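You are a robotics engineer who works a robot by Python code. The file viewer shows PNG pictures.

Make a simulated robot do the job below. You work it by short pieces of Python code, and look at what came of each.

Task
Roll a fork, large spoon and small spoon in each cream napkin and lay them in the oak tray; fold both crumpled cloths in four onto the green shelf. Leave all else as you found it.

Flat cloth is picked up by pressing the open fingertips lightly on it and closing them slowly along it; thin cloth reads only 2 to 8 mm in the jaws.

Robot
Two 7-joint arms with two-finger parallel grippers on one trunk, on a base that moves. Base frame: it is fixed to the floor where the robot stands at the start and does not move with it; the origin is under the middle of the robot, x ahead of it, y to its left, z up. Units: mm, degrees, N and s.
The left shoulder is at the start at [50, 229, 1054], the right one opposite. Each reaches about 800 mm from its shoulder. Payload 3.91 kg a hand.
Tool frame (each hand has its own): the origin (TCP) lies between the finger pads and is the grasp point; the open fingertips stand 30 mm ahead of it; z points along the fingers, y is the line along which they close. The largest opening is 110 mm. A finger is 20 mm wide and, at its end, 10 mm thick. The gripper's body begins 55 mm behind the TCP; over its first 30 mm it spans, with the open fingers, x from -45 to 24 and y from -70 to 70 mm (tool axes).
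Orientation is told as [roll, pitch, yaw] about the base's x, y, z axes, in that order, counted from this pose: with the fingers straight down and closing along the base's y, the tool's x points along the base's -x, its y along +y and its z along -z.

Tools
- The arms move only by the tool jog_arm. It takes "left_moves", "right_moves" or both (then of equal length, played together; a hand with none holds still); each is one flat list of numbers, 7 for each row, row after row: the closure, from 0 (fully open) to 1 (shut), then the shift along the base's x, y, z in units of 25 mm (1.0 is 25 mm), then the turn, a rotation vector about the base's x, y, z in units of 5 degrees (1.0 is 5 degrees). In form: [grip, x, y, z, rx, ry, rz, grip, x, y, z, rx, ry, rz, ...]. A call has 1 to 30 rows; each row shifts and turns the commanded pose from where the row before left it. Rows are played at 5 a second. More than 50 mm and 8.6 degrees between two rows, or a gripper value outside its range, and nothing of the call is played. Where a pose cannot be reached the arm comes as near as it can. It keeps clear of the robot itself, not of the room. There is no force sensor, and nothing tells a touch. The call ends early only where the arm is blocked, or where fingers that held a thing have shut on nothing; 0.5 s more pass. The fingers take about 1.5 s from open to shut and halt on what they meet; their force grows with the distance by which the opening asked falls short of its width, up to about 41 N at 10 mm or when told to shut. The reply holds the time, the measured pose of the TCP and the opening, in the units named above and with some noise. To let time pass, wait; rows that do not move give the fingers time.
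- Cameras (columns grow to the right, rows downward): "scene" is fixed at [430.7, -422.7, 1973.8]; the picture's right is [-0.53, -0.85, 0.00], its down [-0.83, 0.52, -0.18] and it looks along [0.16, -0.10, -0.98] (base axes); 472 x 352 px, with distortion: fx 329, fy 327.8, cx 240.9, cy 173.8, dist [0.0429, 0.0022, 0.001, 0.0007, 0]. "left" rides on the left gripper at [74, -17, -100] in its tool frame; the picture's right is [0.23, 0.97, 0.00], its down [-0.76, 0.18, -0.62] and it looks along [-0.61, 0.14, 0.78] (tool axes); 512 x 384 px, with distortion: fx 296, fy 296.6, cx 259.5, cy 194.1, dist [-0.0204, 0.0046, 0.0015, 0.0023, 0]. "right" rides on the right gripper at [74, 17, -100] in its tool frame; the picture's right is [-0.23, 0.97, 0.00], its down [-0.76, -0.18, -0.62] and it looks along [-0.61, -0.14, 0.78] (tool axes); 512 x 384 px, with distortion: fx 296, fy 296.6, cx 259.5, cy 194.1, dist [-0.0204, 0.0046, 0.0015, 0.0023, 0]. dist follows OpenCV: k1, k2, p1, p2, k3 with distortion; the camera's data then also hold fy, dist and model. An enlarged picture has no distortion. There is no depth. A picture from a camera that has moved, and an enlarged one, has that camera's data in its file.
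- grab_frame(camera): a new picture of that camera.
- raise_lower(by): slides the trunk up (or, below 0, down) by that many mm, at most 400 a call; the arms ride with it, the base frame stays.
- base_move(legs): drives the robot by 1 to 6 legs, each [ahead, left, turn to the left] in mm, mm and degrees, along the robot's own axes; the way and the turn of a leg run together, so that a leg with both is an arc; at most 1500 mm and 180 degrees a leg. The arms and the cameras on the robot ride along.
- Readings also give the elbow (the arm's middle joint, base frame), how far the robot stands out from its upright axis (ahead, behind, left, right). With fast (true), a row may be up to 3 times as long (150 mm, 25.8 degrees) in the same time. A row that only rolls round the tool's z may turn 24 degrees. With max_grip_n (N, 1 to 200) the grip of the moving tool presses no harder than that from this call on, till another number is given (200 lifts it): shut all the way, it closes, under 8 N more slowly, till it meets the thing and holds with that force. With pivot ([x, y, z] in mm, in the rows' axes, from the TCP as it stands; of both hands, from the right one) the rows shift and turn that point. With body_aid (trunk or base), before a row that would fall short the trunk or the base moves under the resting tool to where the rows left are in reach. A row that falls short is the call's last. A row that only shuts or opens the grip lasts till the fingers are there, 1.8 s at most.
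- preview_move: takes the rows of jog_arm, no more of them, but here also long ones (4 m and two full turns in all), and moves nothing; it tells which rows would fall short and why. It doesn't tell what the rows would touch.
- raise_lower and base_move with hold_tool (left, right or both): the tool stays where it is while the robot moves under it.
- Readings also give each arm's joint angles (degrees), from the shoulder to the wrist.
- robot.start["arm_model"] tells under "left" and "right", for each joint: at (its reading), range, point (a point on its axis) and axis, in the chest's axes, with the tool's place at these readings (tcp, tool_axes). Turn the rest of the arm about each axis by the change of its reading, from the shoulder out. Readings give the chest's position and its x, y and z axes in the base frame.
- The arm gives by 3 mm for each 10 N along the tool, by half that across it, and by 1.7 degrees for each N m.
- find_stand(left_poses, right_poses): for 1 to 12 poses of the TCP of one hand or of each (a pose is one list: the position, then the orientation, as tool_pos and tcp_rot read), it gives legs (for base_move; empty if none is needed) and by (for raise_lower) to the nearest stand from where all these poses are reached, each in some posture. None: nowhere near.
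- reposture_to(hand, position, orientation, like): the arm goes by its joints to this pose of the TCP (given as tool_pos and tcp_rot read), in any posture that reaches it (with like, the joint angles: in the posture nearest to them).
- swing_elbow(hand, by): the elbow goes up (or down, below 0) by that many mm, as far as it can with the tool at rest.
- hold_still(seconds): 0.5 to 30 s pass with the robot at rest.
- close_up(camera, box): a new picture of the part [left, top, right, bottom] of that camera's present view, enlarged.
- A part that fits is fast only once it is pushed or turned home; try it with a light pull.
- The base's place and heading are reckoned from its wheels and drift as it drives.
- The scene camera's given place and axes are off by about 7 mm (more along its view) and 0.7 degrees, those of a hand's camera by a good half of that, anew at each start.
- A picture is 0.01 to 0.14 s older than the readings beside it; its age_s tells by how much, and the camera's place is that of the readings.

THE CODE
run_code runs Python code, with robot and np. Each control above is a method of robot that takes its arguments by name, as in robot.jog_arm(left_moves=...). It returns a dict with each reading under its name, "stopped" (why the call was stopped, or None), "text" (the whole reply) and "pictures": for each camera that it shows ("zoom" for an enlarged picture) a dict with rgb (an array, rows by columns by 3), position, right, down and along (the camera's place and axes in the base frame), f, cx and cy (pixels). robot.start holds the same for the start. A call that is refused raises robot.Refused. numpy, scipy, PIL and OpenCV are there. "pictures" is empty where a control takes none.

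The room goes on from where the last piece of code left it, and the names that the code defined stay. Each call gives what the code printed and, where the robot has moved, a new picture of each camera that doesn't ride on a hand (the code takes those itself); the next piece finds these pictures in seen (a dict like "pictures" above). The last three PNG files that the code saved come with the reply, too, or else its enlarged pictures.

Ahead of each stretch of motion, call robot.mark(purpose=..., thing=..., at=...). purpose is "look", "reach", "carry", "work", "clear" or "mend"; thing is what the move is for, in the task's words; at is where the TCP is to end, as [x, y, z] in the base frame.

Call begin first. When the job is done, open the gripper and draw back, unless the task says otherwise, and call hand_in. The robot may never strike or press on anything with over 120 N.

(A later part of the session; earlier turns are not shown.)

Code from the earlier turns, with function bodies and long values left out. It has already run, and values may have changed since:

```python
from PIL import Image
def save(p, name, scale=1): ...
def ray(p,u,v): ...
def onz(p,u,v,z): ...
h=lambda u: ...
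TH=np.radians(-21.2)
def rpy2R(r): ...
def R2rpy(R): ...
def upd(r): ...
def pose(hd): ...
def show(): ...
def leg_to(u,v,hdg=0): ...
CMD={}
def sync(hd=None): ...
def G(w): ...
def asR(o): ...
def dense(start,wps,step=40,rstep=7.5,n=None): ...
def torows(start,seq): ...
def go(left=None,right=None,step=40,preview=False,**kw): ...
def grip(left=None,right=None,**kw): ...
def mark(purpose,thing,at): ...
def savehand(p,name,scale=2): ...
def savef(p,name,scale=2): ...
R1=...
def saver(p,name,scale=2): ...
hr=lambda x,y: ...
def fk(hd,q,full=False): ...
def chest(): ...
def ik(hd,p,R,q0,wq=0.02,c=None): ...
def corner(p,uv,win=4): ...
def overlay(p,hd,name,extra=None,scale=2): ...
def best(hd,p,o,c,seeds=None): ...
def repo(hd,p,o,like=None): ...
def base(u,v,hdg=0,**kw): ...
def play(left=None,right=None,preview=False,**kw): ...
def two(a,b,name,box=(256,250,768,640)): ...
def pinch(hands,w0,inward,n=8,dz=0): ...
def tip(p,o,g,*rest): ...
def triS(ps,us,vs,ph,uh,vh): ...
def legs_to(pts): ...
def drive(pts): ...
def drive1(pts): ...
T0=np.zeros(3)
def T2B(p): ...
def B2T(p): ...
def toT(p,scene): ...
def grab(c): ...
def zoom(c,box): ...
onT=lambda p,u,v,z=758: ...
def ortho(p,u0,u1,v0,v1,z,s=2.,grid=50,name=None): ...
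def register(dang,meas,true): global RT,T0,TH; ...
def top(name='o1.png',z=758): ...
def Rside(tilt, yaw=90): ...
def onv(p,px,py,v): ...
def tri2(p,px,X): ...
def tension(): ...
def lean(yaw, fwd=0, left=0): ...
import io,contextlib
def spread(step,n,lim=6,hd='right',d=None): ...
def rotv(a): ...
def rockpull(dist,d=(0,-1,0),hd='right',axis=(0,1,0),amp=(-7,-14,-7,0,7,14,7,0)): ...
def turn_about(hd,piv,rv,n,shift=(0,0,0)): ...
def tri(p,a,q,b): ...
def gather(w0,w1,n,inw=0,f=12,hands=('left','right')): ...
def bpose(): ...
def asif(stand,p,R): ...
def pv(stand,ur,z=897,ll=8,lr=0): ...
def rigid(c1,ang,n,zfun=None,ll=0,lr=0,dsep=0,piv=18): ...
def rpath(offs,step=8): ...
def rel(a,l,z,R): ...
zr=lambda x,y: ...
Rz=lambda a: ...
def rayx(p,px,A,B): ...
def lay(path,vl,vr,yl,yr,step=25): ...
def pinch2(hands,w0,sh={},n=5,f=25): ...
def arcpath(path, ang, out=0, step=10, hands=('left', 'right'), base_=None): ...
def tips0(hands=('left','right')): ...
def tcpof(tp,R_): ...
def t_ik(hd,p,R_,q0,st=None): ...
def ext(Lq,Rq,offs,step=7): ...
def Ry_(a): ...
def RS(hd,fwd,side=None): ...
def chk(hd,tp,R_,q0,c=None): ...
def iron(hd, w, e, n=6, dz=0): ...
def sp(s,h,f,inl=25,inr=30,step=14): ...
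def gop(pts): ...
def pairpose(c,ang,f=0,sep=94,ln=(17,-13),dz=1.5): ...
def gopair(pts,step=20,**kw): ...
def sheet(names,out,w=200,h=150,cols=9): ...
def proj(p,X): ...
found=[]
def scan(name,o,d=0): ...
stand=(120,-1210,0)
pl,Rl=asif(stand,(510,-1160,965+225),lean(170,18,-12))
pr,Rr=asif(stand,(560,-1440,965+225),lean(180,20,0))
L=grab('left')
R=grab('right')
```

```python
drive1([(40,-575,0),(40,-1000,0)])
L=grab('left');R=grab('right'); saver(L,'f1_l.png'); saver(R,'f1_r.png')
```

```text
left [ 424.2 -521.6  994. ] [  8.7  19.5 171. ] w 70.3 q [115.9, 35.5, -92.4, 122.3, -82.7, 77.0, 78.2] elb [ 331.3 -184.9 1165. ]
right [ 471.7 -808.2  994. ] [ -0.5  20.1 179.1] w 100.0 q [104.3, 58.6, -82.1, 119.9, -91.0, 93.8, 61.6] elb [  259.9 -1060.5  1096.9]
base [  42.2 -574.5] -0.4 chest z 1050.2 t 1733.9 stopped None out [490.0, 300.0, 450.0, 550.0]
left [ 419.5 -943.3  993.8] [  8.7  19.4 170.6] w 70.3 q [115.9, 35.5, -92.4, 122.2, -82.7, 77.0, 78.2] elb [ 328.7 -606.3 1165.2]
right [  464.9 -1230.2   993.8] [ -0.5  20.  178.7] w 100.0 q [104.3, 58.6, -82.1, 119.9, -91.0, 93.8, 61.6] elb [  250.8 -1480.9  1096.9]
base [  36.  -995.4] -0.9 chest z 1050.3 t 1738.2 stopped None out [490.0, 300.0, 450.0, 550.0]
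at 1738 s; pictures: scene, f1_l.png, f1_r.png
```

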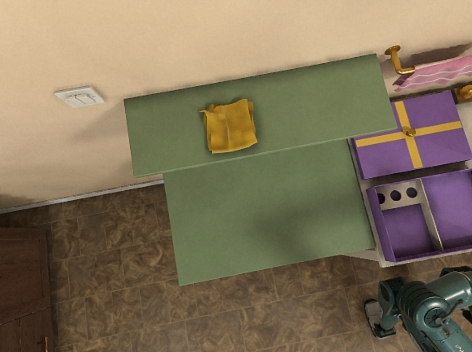

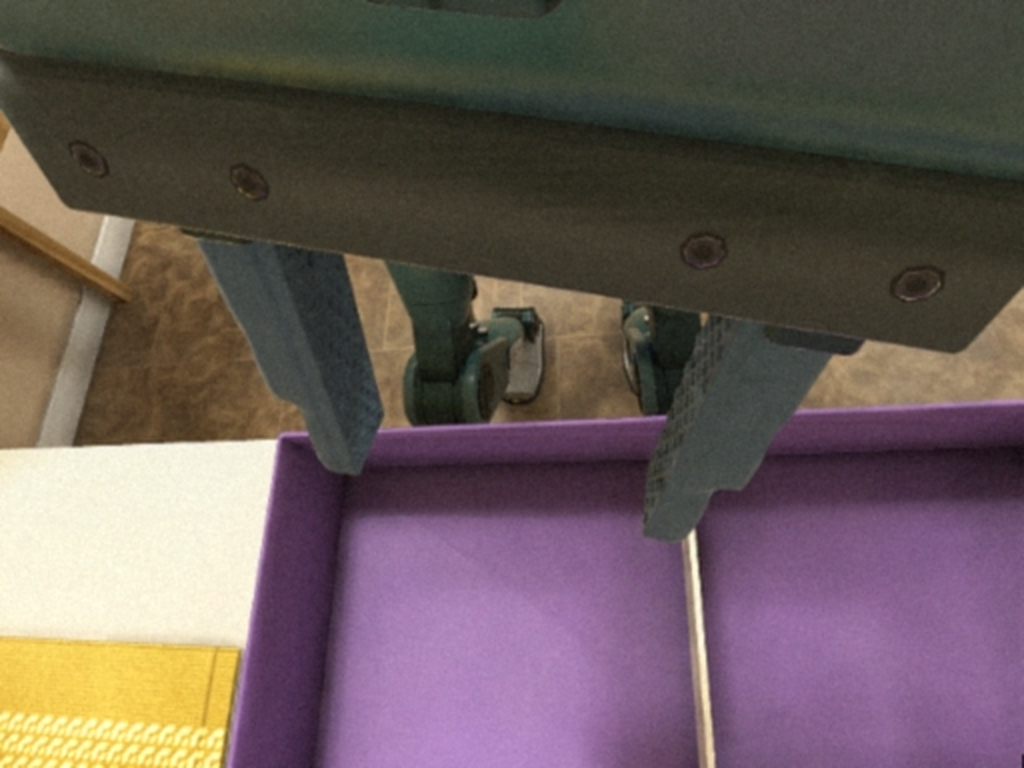

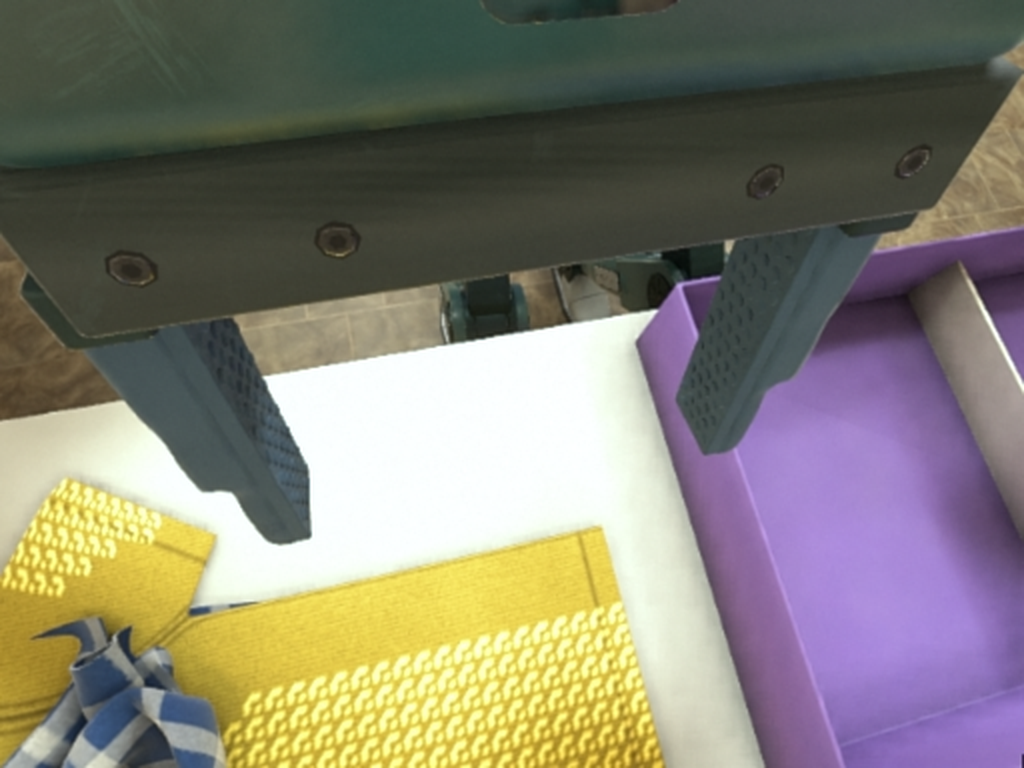

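```python
drive1([(115,-1195,0)])
L=grab('left');R=grab('right'); saver(L,'f2_l.png'); saver(R,'f2_r.png')
ortho(R,400,720,-1620,-1240,765,2.5,name='f2_o.png');
```

```text
left [  496.2 -1137.3   993.9] [  8.7  19.5 171.3] w 70.3 q [115.9, 35.5, -92.4, 122.2, -82.7, 77.0, 78.2] elb [ 401.7 -801.6 1165. ]
right [  545.3 -1423.4   993.8] [ -0.5  20.  179.4] w 100.0 q [104.3, 58.6, -82.1, 119.9, -91.0, 93.8, 61.6] elb [  335.3 -1676.9  1097. ]
base [  109.9 -1194.5] -0.1 chest z 1050.3 t 1740.7 stopped None out [490.0, 300.0, 450.0, 550.0]
at 1741 s; pictures: scene, f2_l.png, f2_r.png, f2_o.png
```

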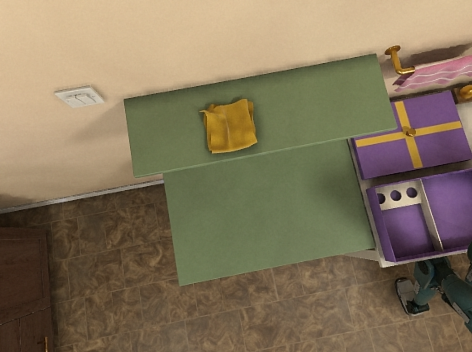

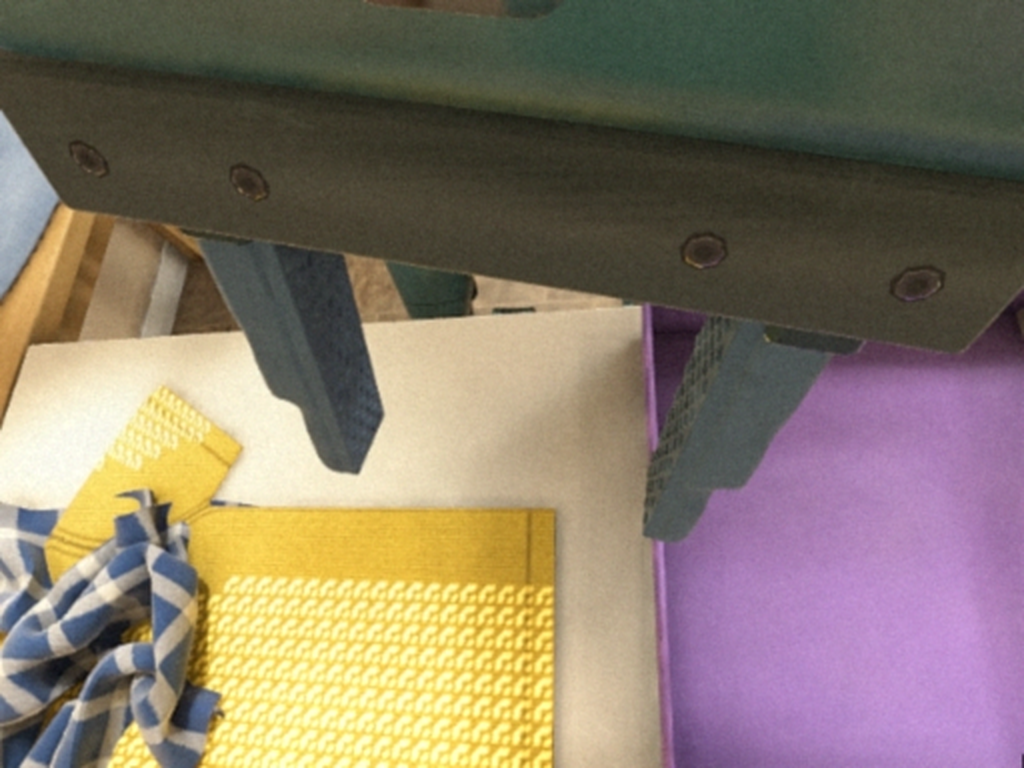

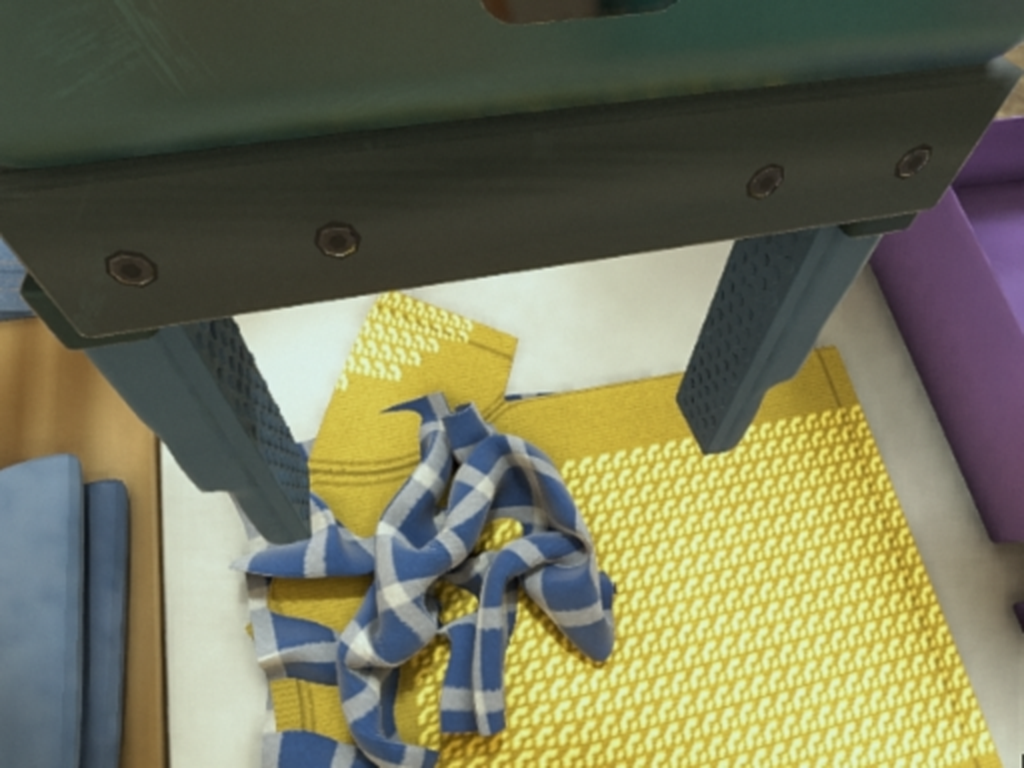

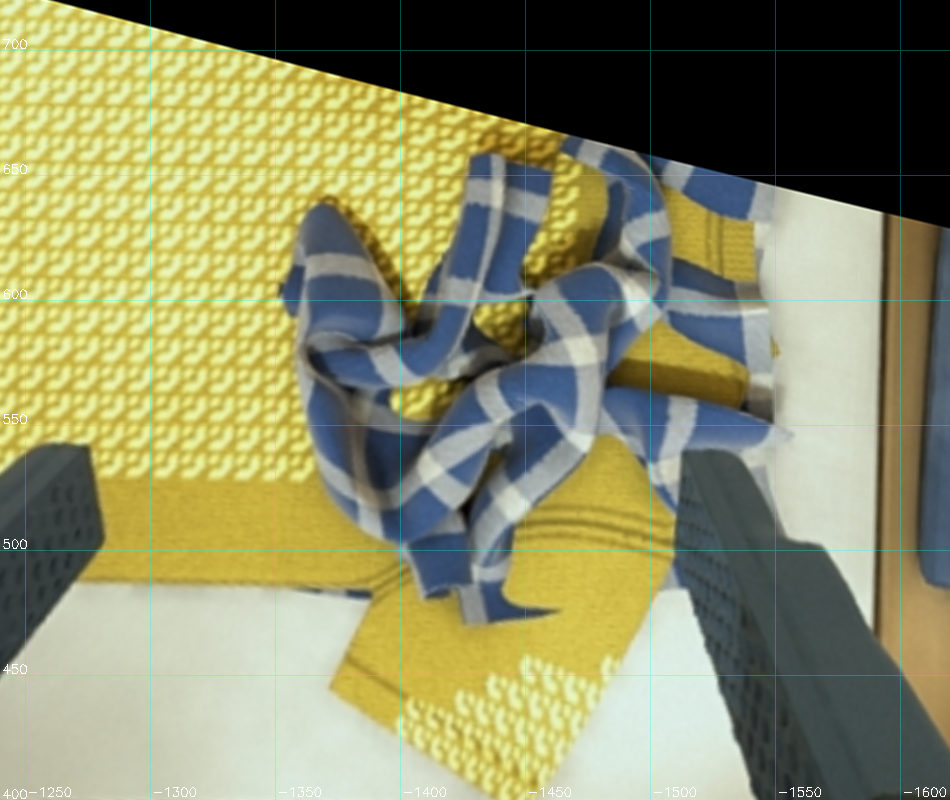

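```python
ZR=zoom('right',(215,85,405,227)); saver(ZR,'f3_zr.png',2)
ZL=zoom('left',(352,60,512,180)); saver(ZL,'f3_zl.png',2)
print('table corner/edges',tri(L,hr(555,511),R,hr(836,346)),tri(L,hr(242,447),R,hr(518,338)),tri(L,hr(163,388),R,hr(385,293)),tri(L,hr(211,502),R,hr(506,396)))
ortho(ZL,440,600,-1580,-1300,760,3.5,grid=20,name='f3_o.png');
```

```text
table corner/edges (array([  489., -1156.,   762.]), np.float64(2.1)) (array([  442., -1371.,   763.]), np.float64(1.8)) (array([  394., -1449.,   760.]), np.float64(2.0)) (array([  479., -1387.,   763.]), np.float64(1.3))
at 1741 s; pictures: f3_zr.png, f3_zl.png, f3_o.png
```

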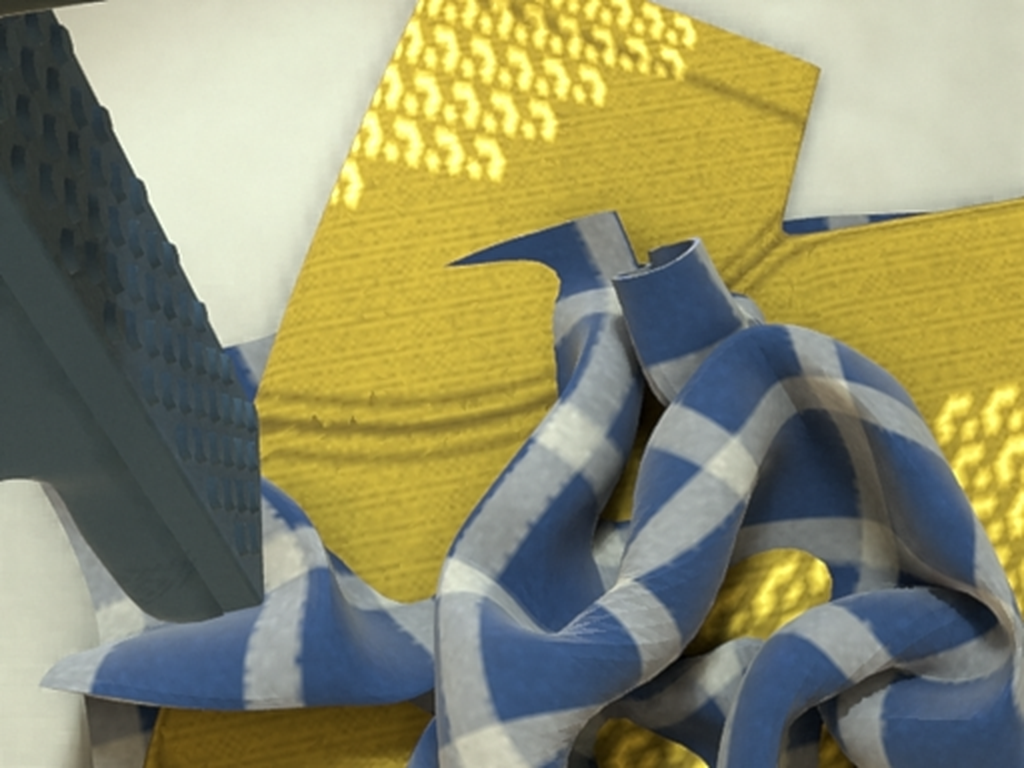

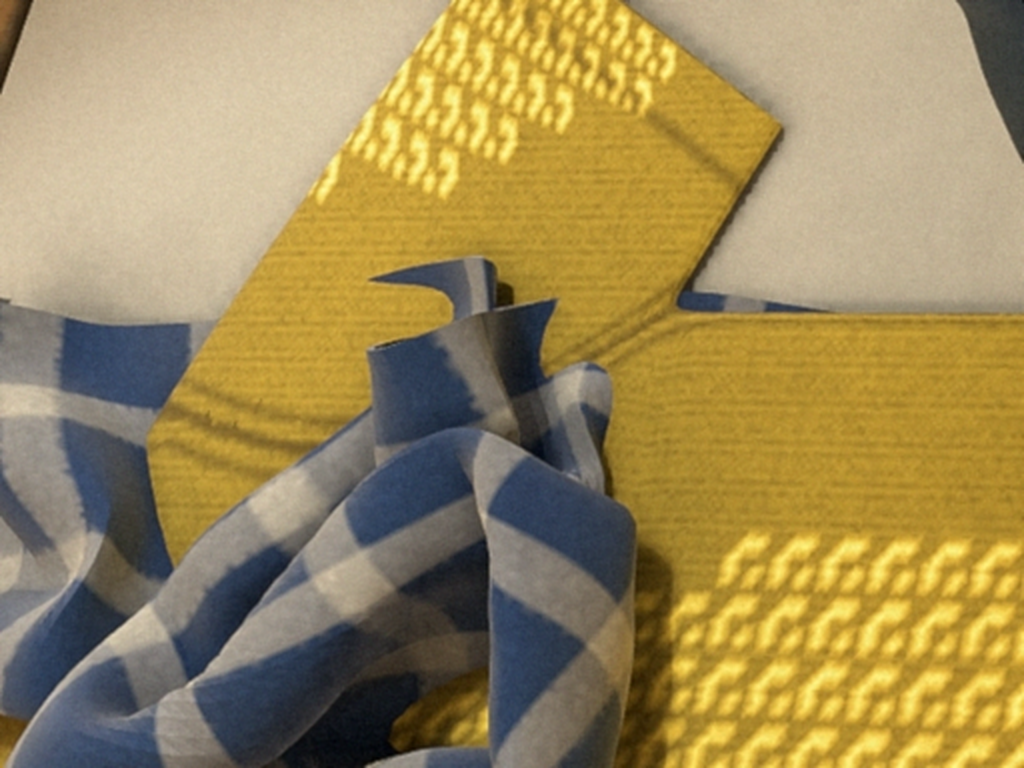

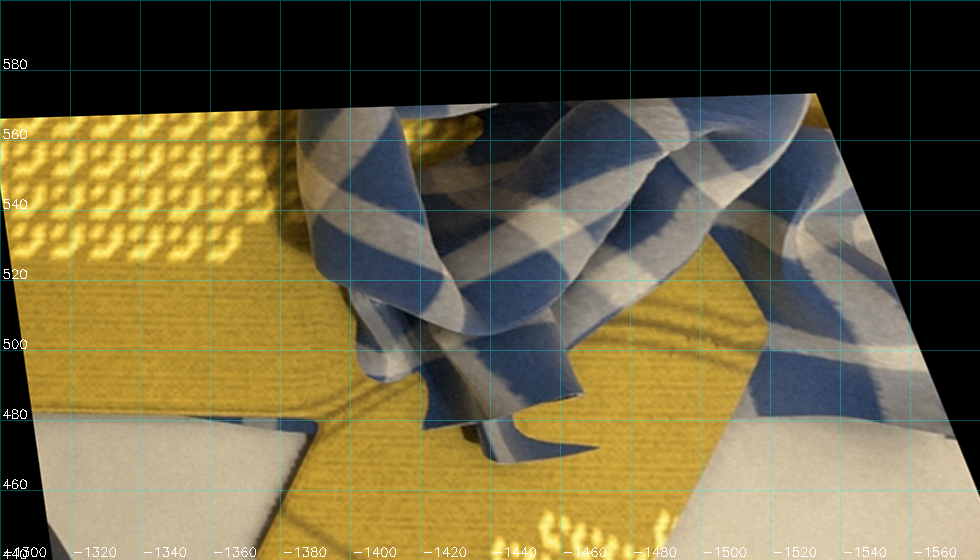

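```python
mark('reach','front corners of the blue checked cloth',(492,-1450,792))
go(left=[tip((500,-1290,900),lean(176,8,-4),G(45)),tip((494,-1356,815),lean(180,2,0),G(36))],right=[tip((520,-1510,900),lean(180,9,0),G(60)),tip((492,-1545,815),lean(180,2,0),G(36))],step=35)
L=grab('left');R=grab('right'); saver(L,'f4_l.png'); saver(R,'f4_r.png')
a=ortho(L,440,560,-1420,-1280,760,4,grid=20);b=ortho(R,440,560,-1620,-1480,760,4,grid=20)
Image.fromarray(np.hstack([a,b])).save('f4_o.png')
```

```text
NOTE ["left joints allow a turn about the tool's z of: [260.0, -90.0]", "right joints allow a turn about the tool's z of: [130.0, -210.0]"]
left at [  494.1 -1355.5   845. ] [  0.1   2.2 179.9] w 36.3 err [1.1 0.5 0. ] 0.3
right at [  490.7 -1544.4   844.9] [  -0.1    2.2 -179.8] w 35.6 err [-0.3  0.6 -0.1] 0.3
at 1744 s; pictures: scene, f4_l.png, f4_r.png, f4_o.png
```

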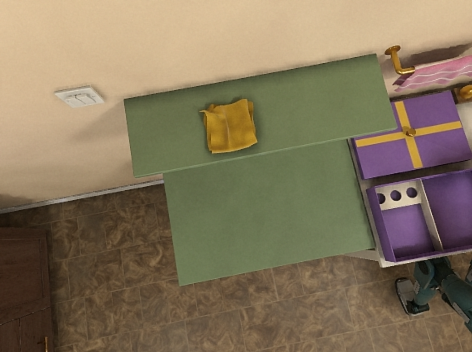

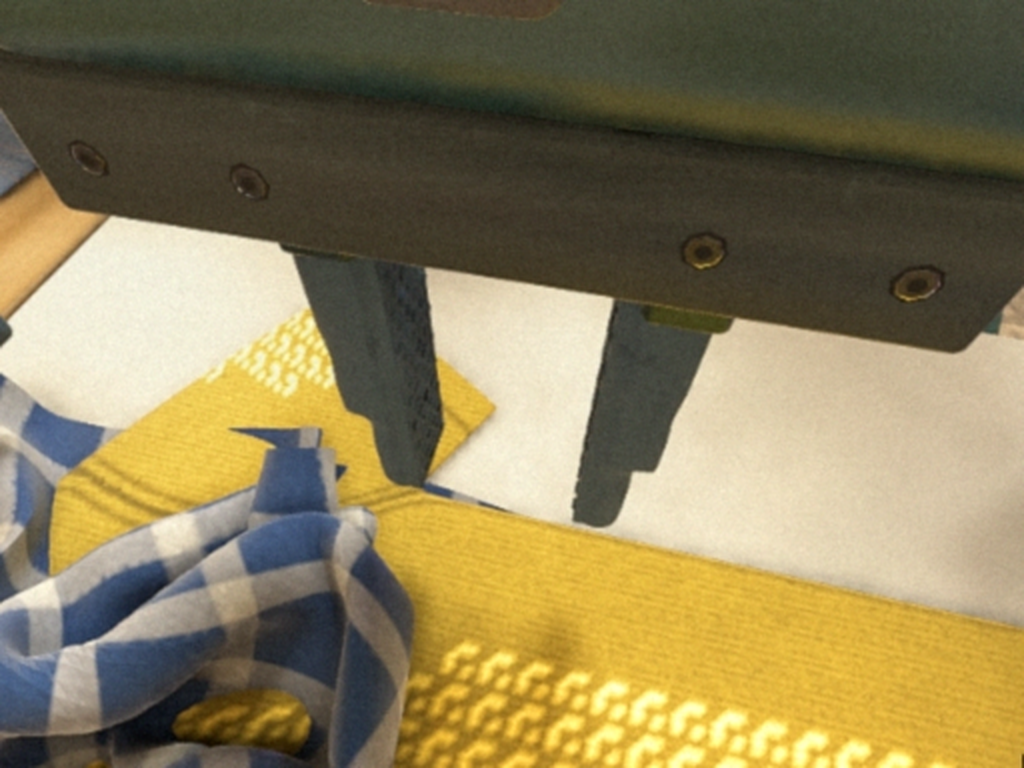

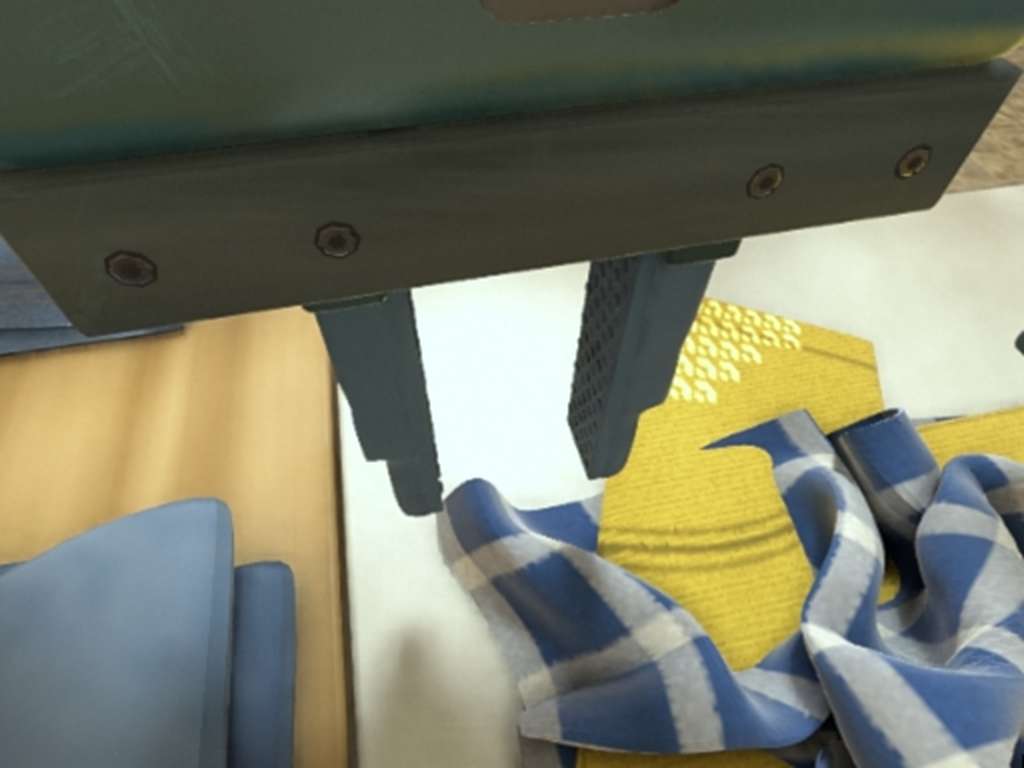

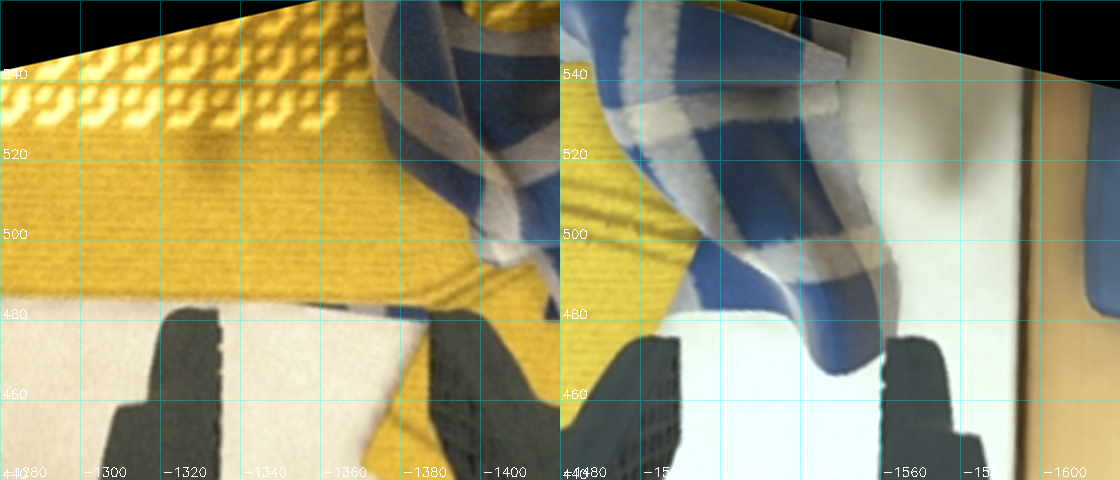

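```python
go(left=[tip((496,-1356,775),lean(180,0,0),G(36),20),tip((496,-1356,762),lean(180,0,0),G(36),6)],right=[tip((487,-1544,777),lean(180,0,0),G(35),20),tip((487,-1544,764),lean(180,0,0),G(35),6)])
def settle(hands,lim=1.2,stepz=1.5,nmax=6):
    base={h:0 for h in hands}
    for i in range(nmax):
        e={h:pose(h)[0][2]-CMD[h][0][2] for h in hands}
        todo=[h for h in hands if e[h]<lim]
        print({h:(round(CMD[h][0][2]+CMD[h][1][2,2]*30,1),round(e[h],1)) for h in hands})
        if not todo: break
        with contextlib.redirect_stdout(io.StringIO()):
            play(**{h:[(CMD[h][0]-[0,0,stepz],CMD[h][1],CMD[h][2])] for h in todo})
settle(['left','right'],1.5,2,4)
L=grab('left');R=grab('right'); two(L,R,'f5_h.png')
```

```text
NOTE ["left joints allow a turn about the tool's z of: [250.0, -90.0]", "right joints allow a turn about the tool's z of: [130.0, -210.0]"]
left at [  496.3 -1355.6   791.9] [  0.2   0.  179.9] w 36.3 err [ 0.3  0.4 -0.1] 0.2
right at [  487.4 -1543.2   794.1] [   0.1    0.2 -179.8] w 32.7 err [0.4 0.8 0.1] 0.3
{'left': (np.float64(762.0), np.float64(-0.1)), 'right': (np.float64(764.0), np.float64(0.1))}
{'left': (np.float64(760.0), np.float64(0.1)), 'right': (np.float64(762.0), np.float64(0.2))}
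{'left': (np.float64(758.0), np.float64(1.6)), 'right': (np.float64(760.0), np.float64(2.1))}
at 1748 s; pictures: scene, f5_h.png
```

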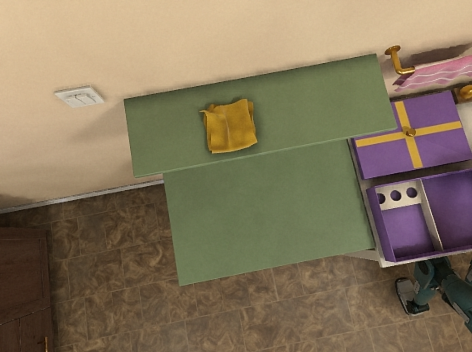

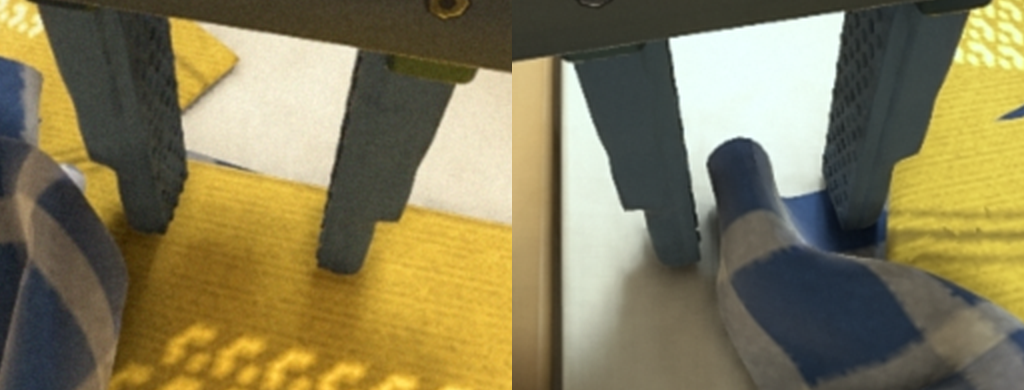

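```python
mark('work','pinch the front corners of the blue checked cloth',(492,-1450,790))
pinch2(['left','right'],{'left':36,'right':33},n=8)
L=grab('left');R=grab('right'); two(L,R,'f6_h.png')
```

```text
NOTE ["left joints allow a turn about the tool's z of: [250.0, -90.0]", "right joints allow a turn about the tool's z of: [130.0, -210.0]"]
left at [  496.  -1355.9   789.8] [ -0.1   0.1 179.9] w 2.6 err [-0.   0.1  1.8] 0.1
right at [  488.  -1543.7   792.1] [  -0.2    0.1 -179.9] w 2.6 err [1.  0.3 2.1] 0.2
at 1762 s; pictures: scene, f6_h.png
```

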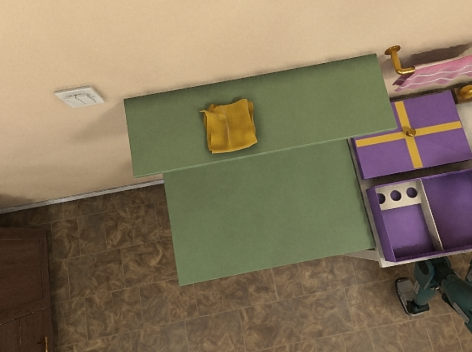

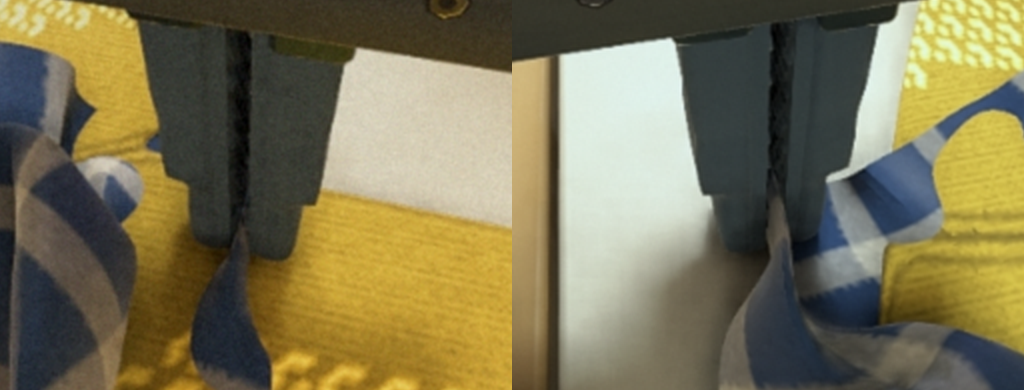

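```python
mark('carry','blue checked cloth to the green table',(470,-1420,900))
go(left=[tip((492,-1352,785),lean(180,0,0),1.0,12),tip((470,-1322,860),lean(180,0,0),1.0,20)],right=[tip((484,-1544,787),lean(180,0,0),1.0,12),tip((466,-1535,862),lean(180,0,0),1.0,20)])
print(tension())
L=grab('left');R=grab('right'); saver(L,'f7_l.png'); saver(R,'f7_r.png')
```

```text
NOTE ["left joints allow a turn about the tool's z of: [260.0, -100.0]", "right joints allow a turn about the tool's z of: [120.0, -210.0]"]
left at [  470.8 -1320.7   890.4] [  -0.2   -0.1 -179.9] w 2.6 err [0.8 1.3 0.4] 0.2
right at [  467.  -1535.6   892. ] [  -0.2    0.  -179.9] w 2.6 err [ 1.  -0.6  0. ] 0.2
-1.861304460252959
at 1764 s; pictures: scene, f7_l.png, f7_r.png
```

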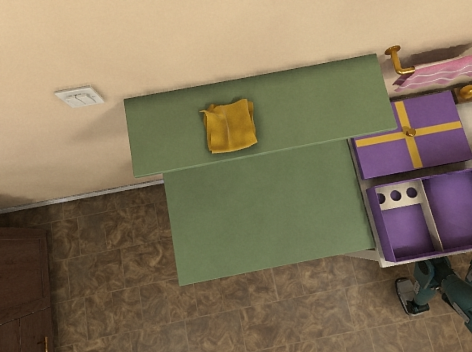

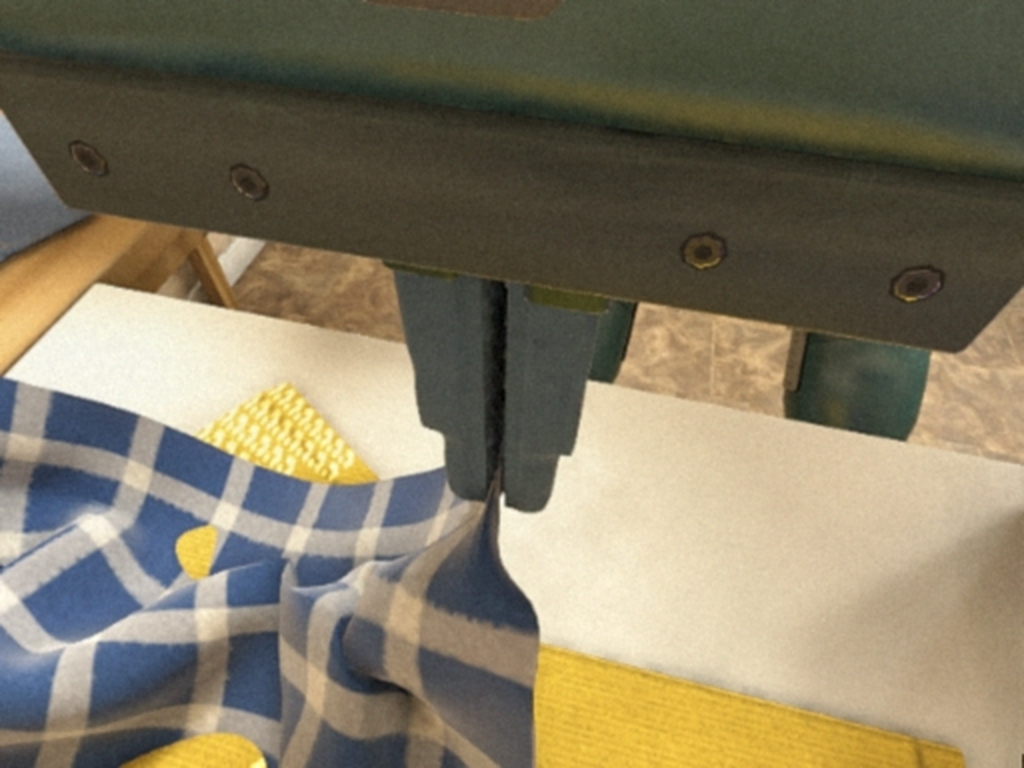

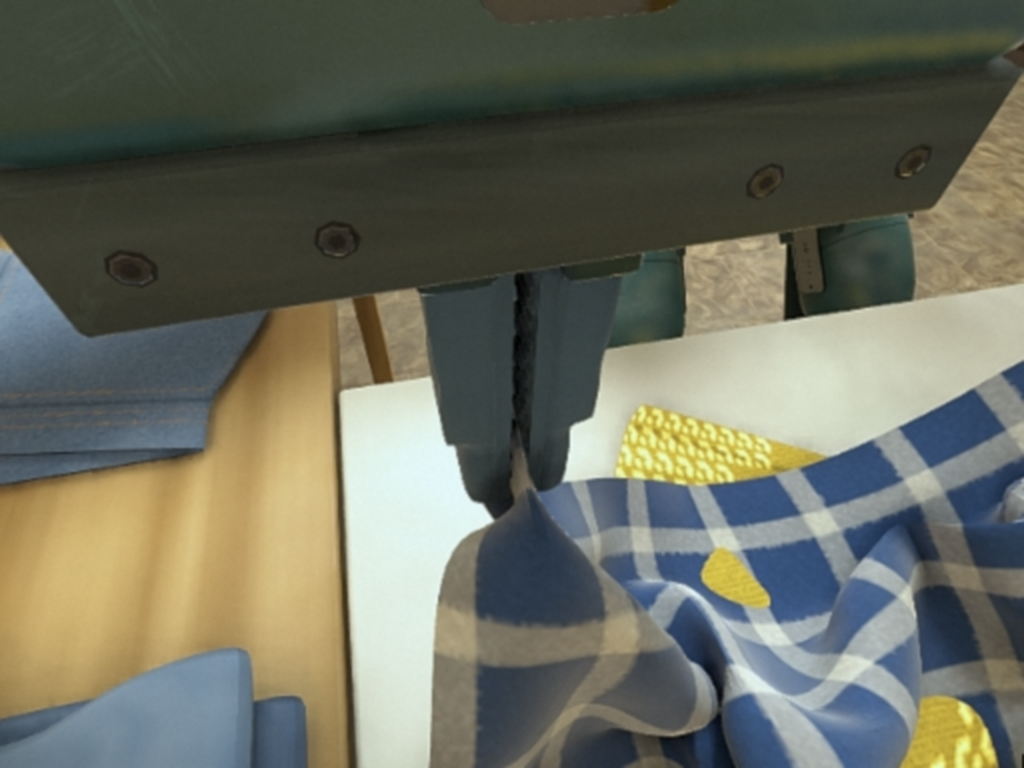

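```python
Ls=[(35,385),(150,419),(243,458),(322,482),(388,481),(455,468)]
Rs=[(585,481),(637,479),(698,486),(785,472),(890,432),(995,378)]
for k in (0,1,2,3):
    print('shift',k,[tri(L,hr(*Ls[i]),R,hr(*Rs[i+k])) for i in range(len(Ls)-k)])
print(tri(L,hr(283,383),R,hr(640,405)))
```

```text
shift 0 [(array([  453., -1505.,   816.]), np.float64(0.6)), (array([  443., -1477.,   788.]), np.float64(0.3)), (array([  441., -1444.,   766.]), np.float64(0.5)), (array([  444., -1405.,   768.]), np.float64(0.0)), (array([  449., -1370.,   792.]), np.float64(1.2)), (array([  451., -1341.,   820.]), np.float64(3.9))]
shift 1 [(array([  460., -1491.,   827.]), np.float64(1.9)), (array([  455., -1462.,   804.]), np.float64(6.3)), (array([  456., -1424.,   797.]), np.float64(1.7)), (array([  460., -1386.,   809.]), np.float64(6.6)), (array([  462., -1357.,   831.]), np.float64(12.0))]
shift 2 [(array([  469., -1478.,   837.]), np.float64(7.1)), (array([  466., -1443.,   827.]), np.float64(6.6)), (array([  468., -1405.,   830.]), np.float64(4.4)), (array([  470., -1372.,   843.]), np.float64(15.6))]
shift 3 [(array([  477., -1460.,   853.]), np.float64(7.3)), (array([  475., -1423.,   851.]), np.float64(0.5)), (array([  476., -1389.,   857.]), np.float64(13.0))]
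(array([  393., -1450.,   760.]), np.float64(2.5))
at 1764 s; pictures: none, as the robot has not moved
```

```python
def pr2(pts,yl=180,yr=180,step=28,**kw):
    # pts: (u,vc,z,sep,f)
    return go(left=[tip((u,vc+s/2,z),lean(yl,f,0),1.0,step) for u,vc,z,s,f in pts],right=[tip((u,vc-s/2,z+2),lean(yr,f,0),1.0,step) for u,vc,z,s,f in pts],**kw)
pr2([(465,-1410,950,268,3),(465,-1385,1070,286,14),(460,-1345,1190,290,28)])
print(tension())
L=grab('left');R=grab('right'); saver(L,'f8_l.png'); saver(R,'f8_r.png'); show()
```

```text
NOTE ["left joints allow a turn about the tool's z of: [260.0, -100.0]", "right joints allow a turn about the tool's z of: [120.0, -220.0]"]
left at [  446.7 -1199.9  1216.9] [   0.    28.  -179.9] w 2.6 err [0.8 0.1 0.4] 0.0
right at [  446.8 -1489.2  1218.4] [   0.2   28.1 -179.8] w 2.6 err [ 0.9  0.8 -0.1] 0.2
0.7201334859155253
left [  446.7 -1199.9  1216.9] [   0.    28.  -179.9] w 2.6 q [145.0, 13.7, -84.2, 92.1, -62.8, 100.4, 82.4] elb [ 336.8 -911.5 1303.1]
right [  446.8 -1489.2  1218.4] [   0.2   28.1 -179.8] w 2.6 q [142.6, 61.9, -80.9, 107.4, -68.2, 115.1, 51.2] elb [  259.4 -1686.9  1182.1]
base [  110.  -1194.9] -0.1 chest z 1050.6 t 1767.7 stopped None out [370.0, 300.0, 340.0, 560.0]
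at 1768 s; pictures: scene, f8_l.png, f8_r.png
```

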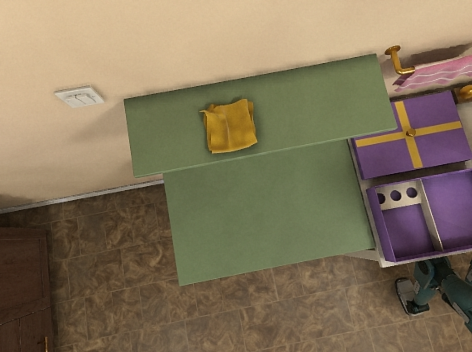

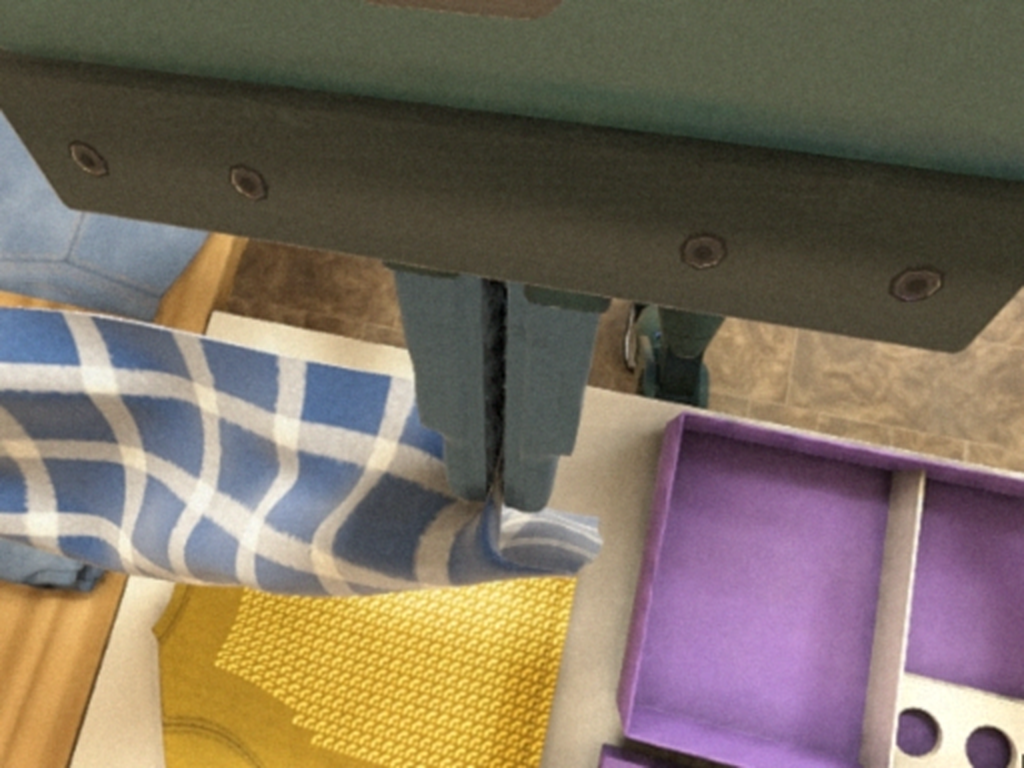

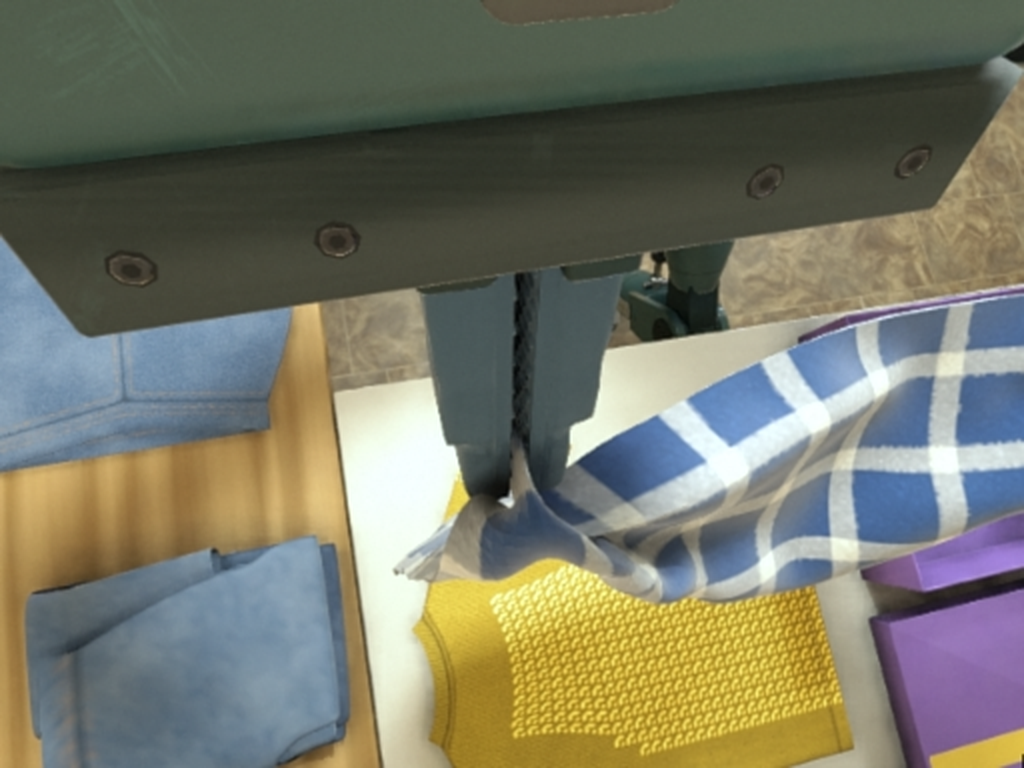

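```python
pr2([(460,-1290,1262,291,33),(460,-1215,1275,292,35)])
drive1([(35,-1130,0)])
S=grab('scene'); L=grab('left');R=grab('right'); saver(L,'f9_l.png'); saver(R,'f9_r.png'); print(tension())
```

```text
NOTE ["left joints allow a turn about the tool's z of: [240.0, -110.0]", "right joints allow a turn about the tool's z of: [110.0, -230.0]"]
left at [  443.8 -1068.5  1299.7] [  0.   34.7 179.9] w 2.6 err [1.  0.5 0.1] 0.3
right at [  443.9 -1361.   1301.8] [ -0.2  35.1 179.9] w 2.6 err [1.1 0.  0.2] 0.2
left [  368.2 -1003.9  1299.6] [  -0.1   35.1 -179.8] w 2.6 q [150.2, 31.5, -80.5, 92.3, -66.3, 110.7, 67.0] elb [ 221.7 -756.3 1290.2]
right [  369.2 -1296.3  1301. ] [  -0.3   35.  -179.9] w 2.6 q [151.1, 37.8, -81.7, 94.1, -66.1, 111.5, 62.6] elb [  211.6 -1533.6  1277. ]
base [   38.3 -1132.5] 0.2 chest z 1050.4 t 1773.1 stopped None out [360.0, 300.0, 440.0, 470.0]
0.0
at 1773 s; pictures: scene, f9_l.png, f9_r.png
```

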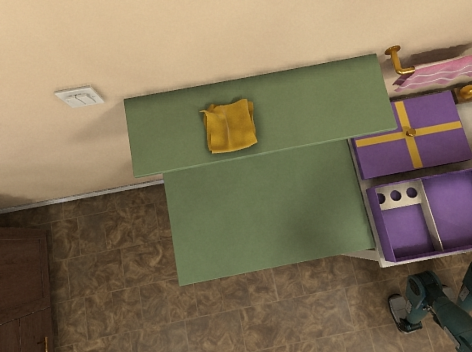

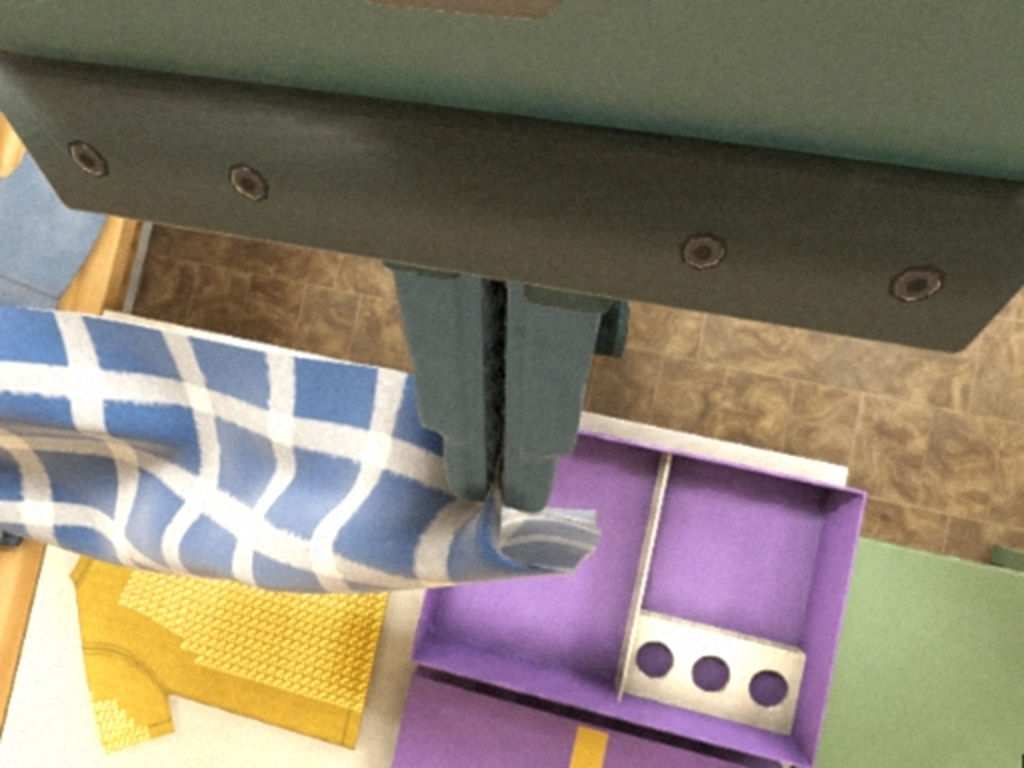

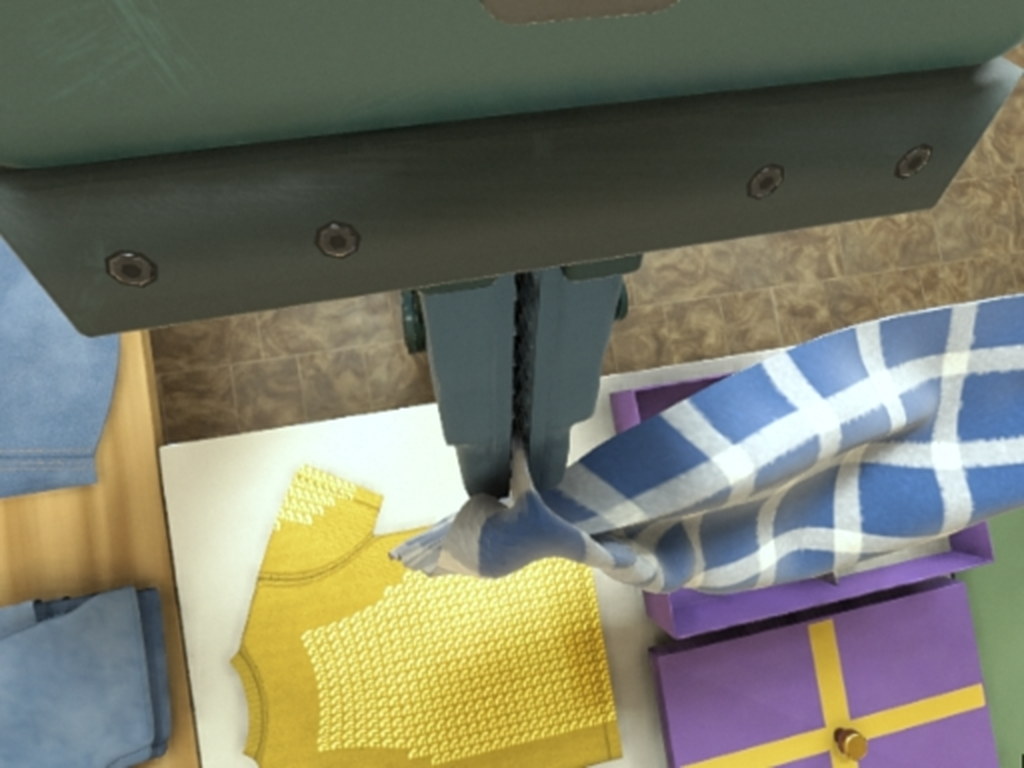

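```python
drive1([(35,-470,0),(125,-385,0)])
S=grab('scene'); L=grab('left');R=grab('right'); saver(L,'g1_l.png'); saver(R,'g1_r.png')
Z=zoom('scene',(190,170,400,330)); save(Z,'g1_z.png',2)
```

```text
left [ 374.1 -365.4 1299.7] [  0.   35.1 178.5] w 2.6 q [150.2, 31.5, -80.5, 92.4, -66.3, 110.7, 67.0] elb [ 233.9 -113.9 1290.2]
right [ 366.7 -658.  1300.9] [ -0.2  35.1 178.4] w 2.6 q [151.1, 37.8, -81.7, 94.1, -66.2, 111.5, 62.6] elb [ 202.1 -890.2 1276.9]
base [  39.1 -484. ] -1.4 chest z 1050.5 t 1781.6 stopped None out [360.0, 300.0, 440.0, 470.0]
left [ 455.7 -260.5 1299.7] [ -0.1  35.1 179.9] w 2.6 q [150.2, 31.5, -80.5, 92.4, -66.3, 110.7, 67.0] elb [ 309.5  -11.7 1290. ]
right [ 455.7 -552.7 1301. ] [ -0.3  35.1 179.9] w 2.6 q [151.1, 37.8, -81.7, 94.1, -66.2, 111.5, 62.6] elb [ 296.2 -789.6 1277.1]
base [ 125.4 -384.8] 0.1 chest z 1050.6 t 1783.5 stopped None out [360.0, 300.0, 440.0, 470.0]
at 1785 s; pictures: scene, g1_l.png, g1_r.png, g1_z.png
```

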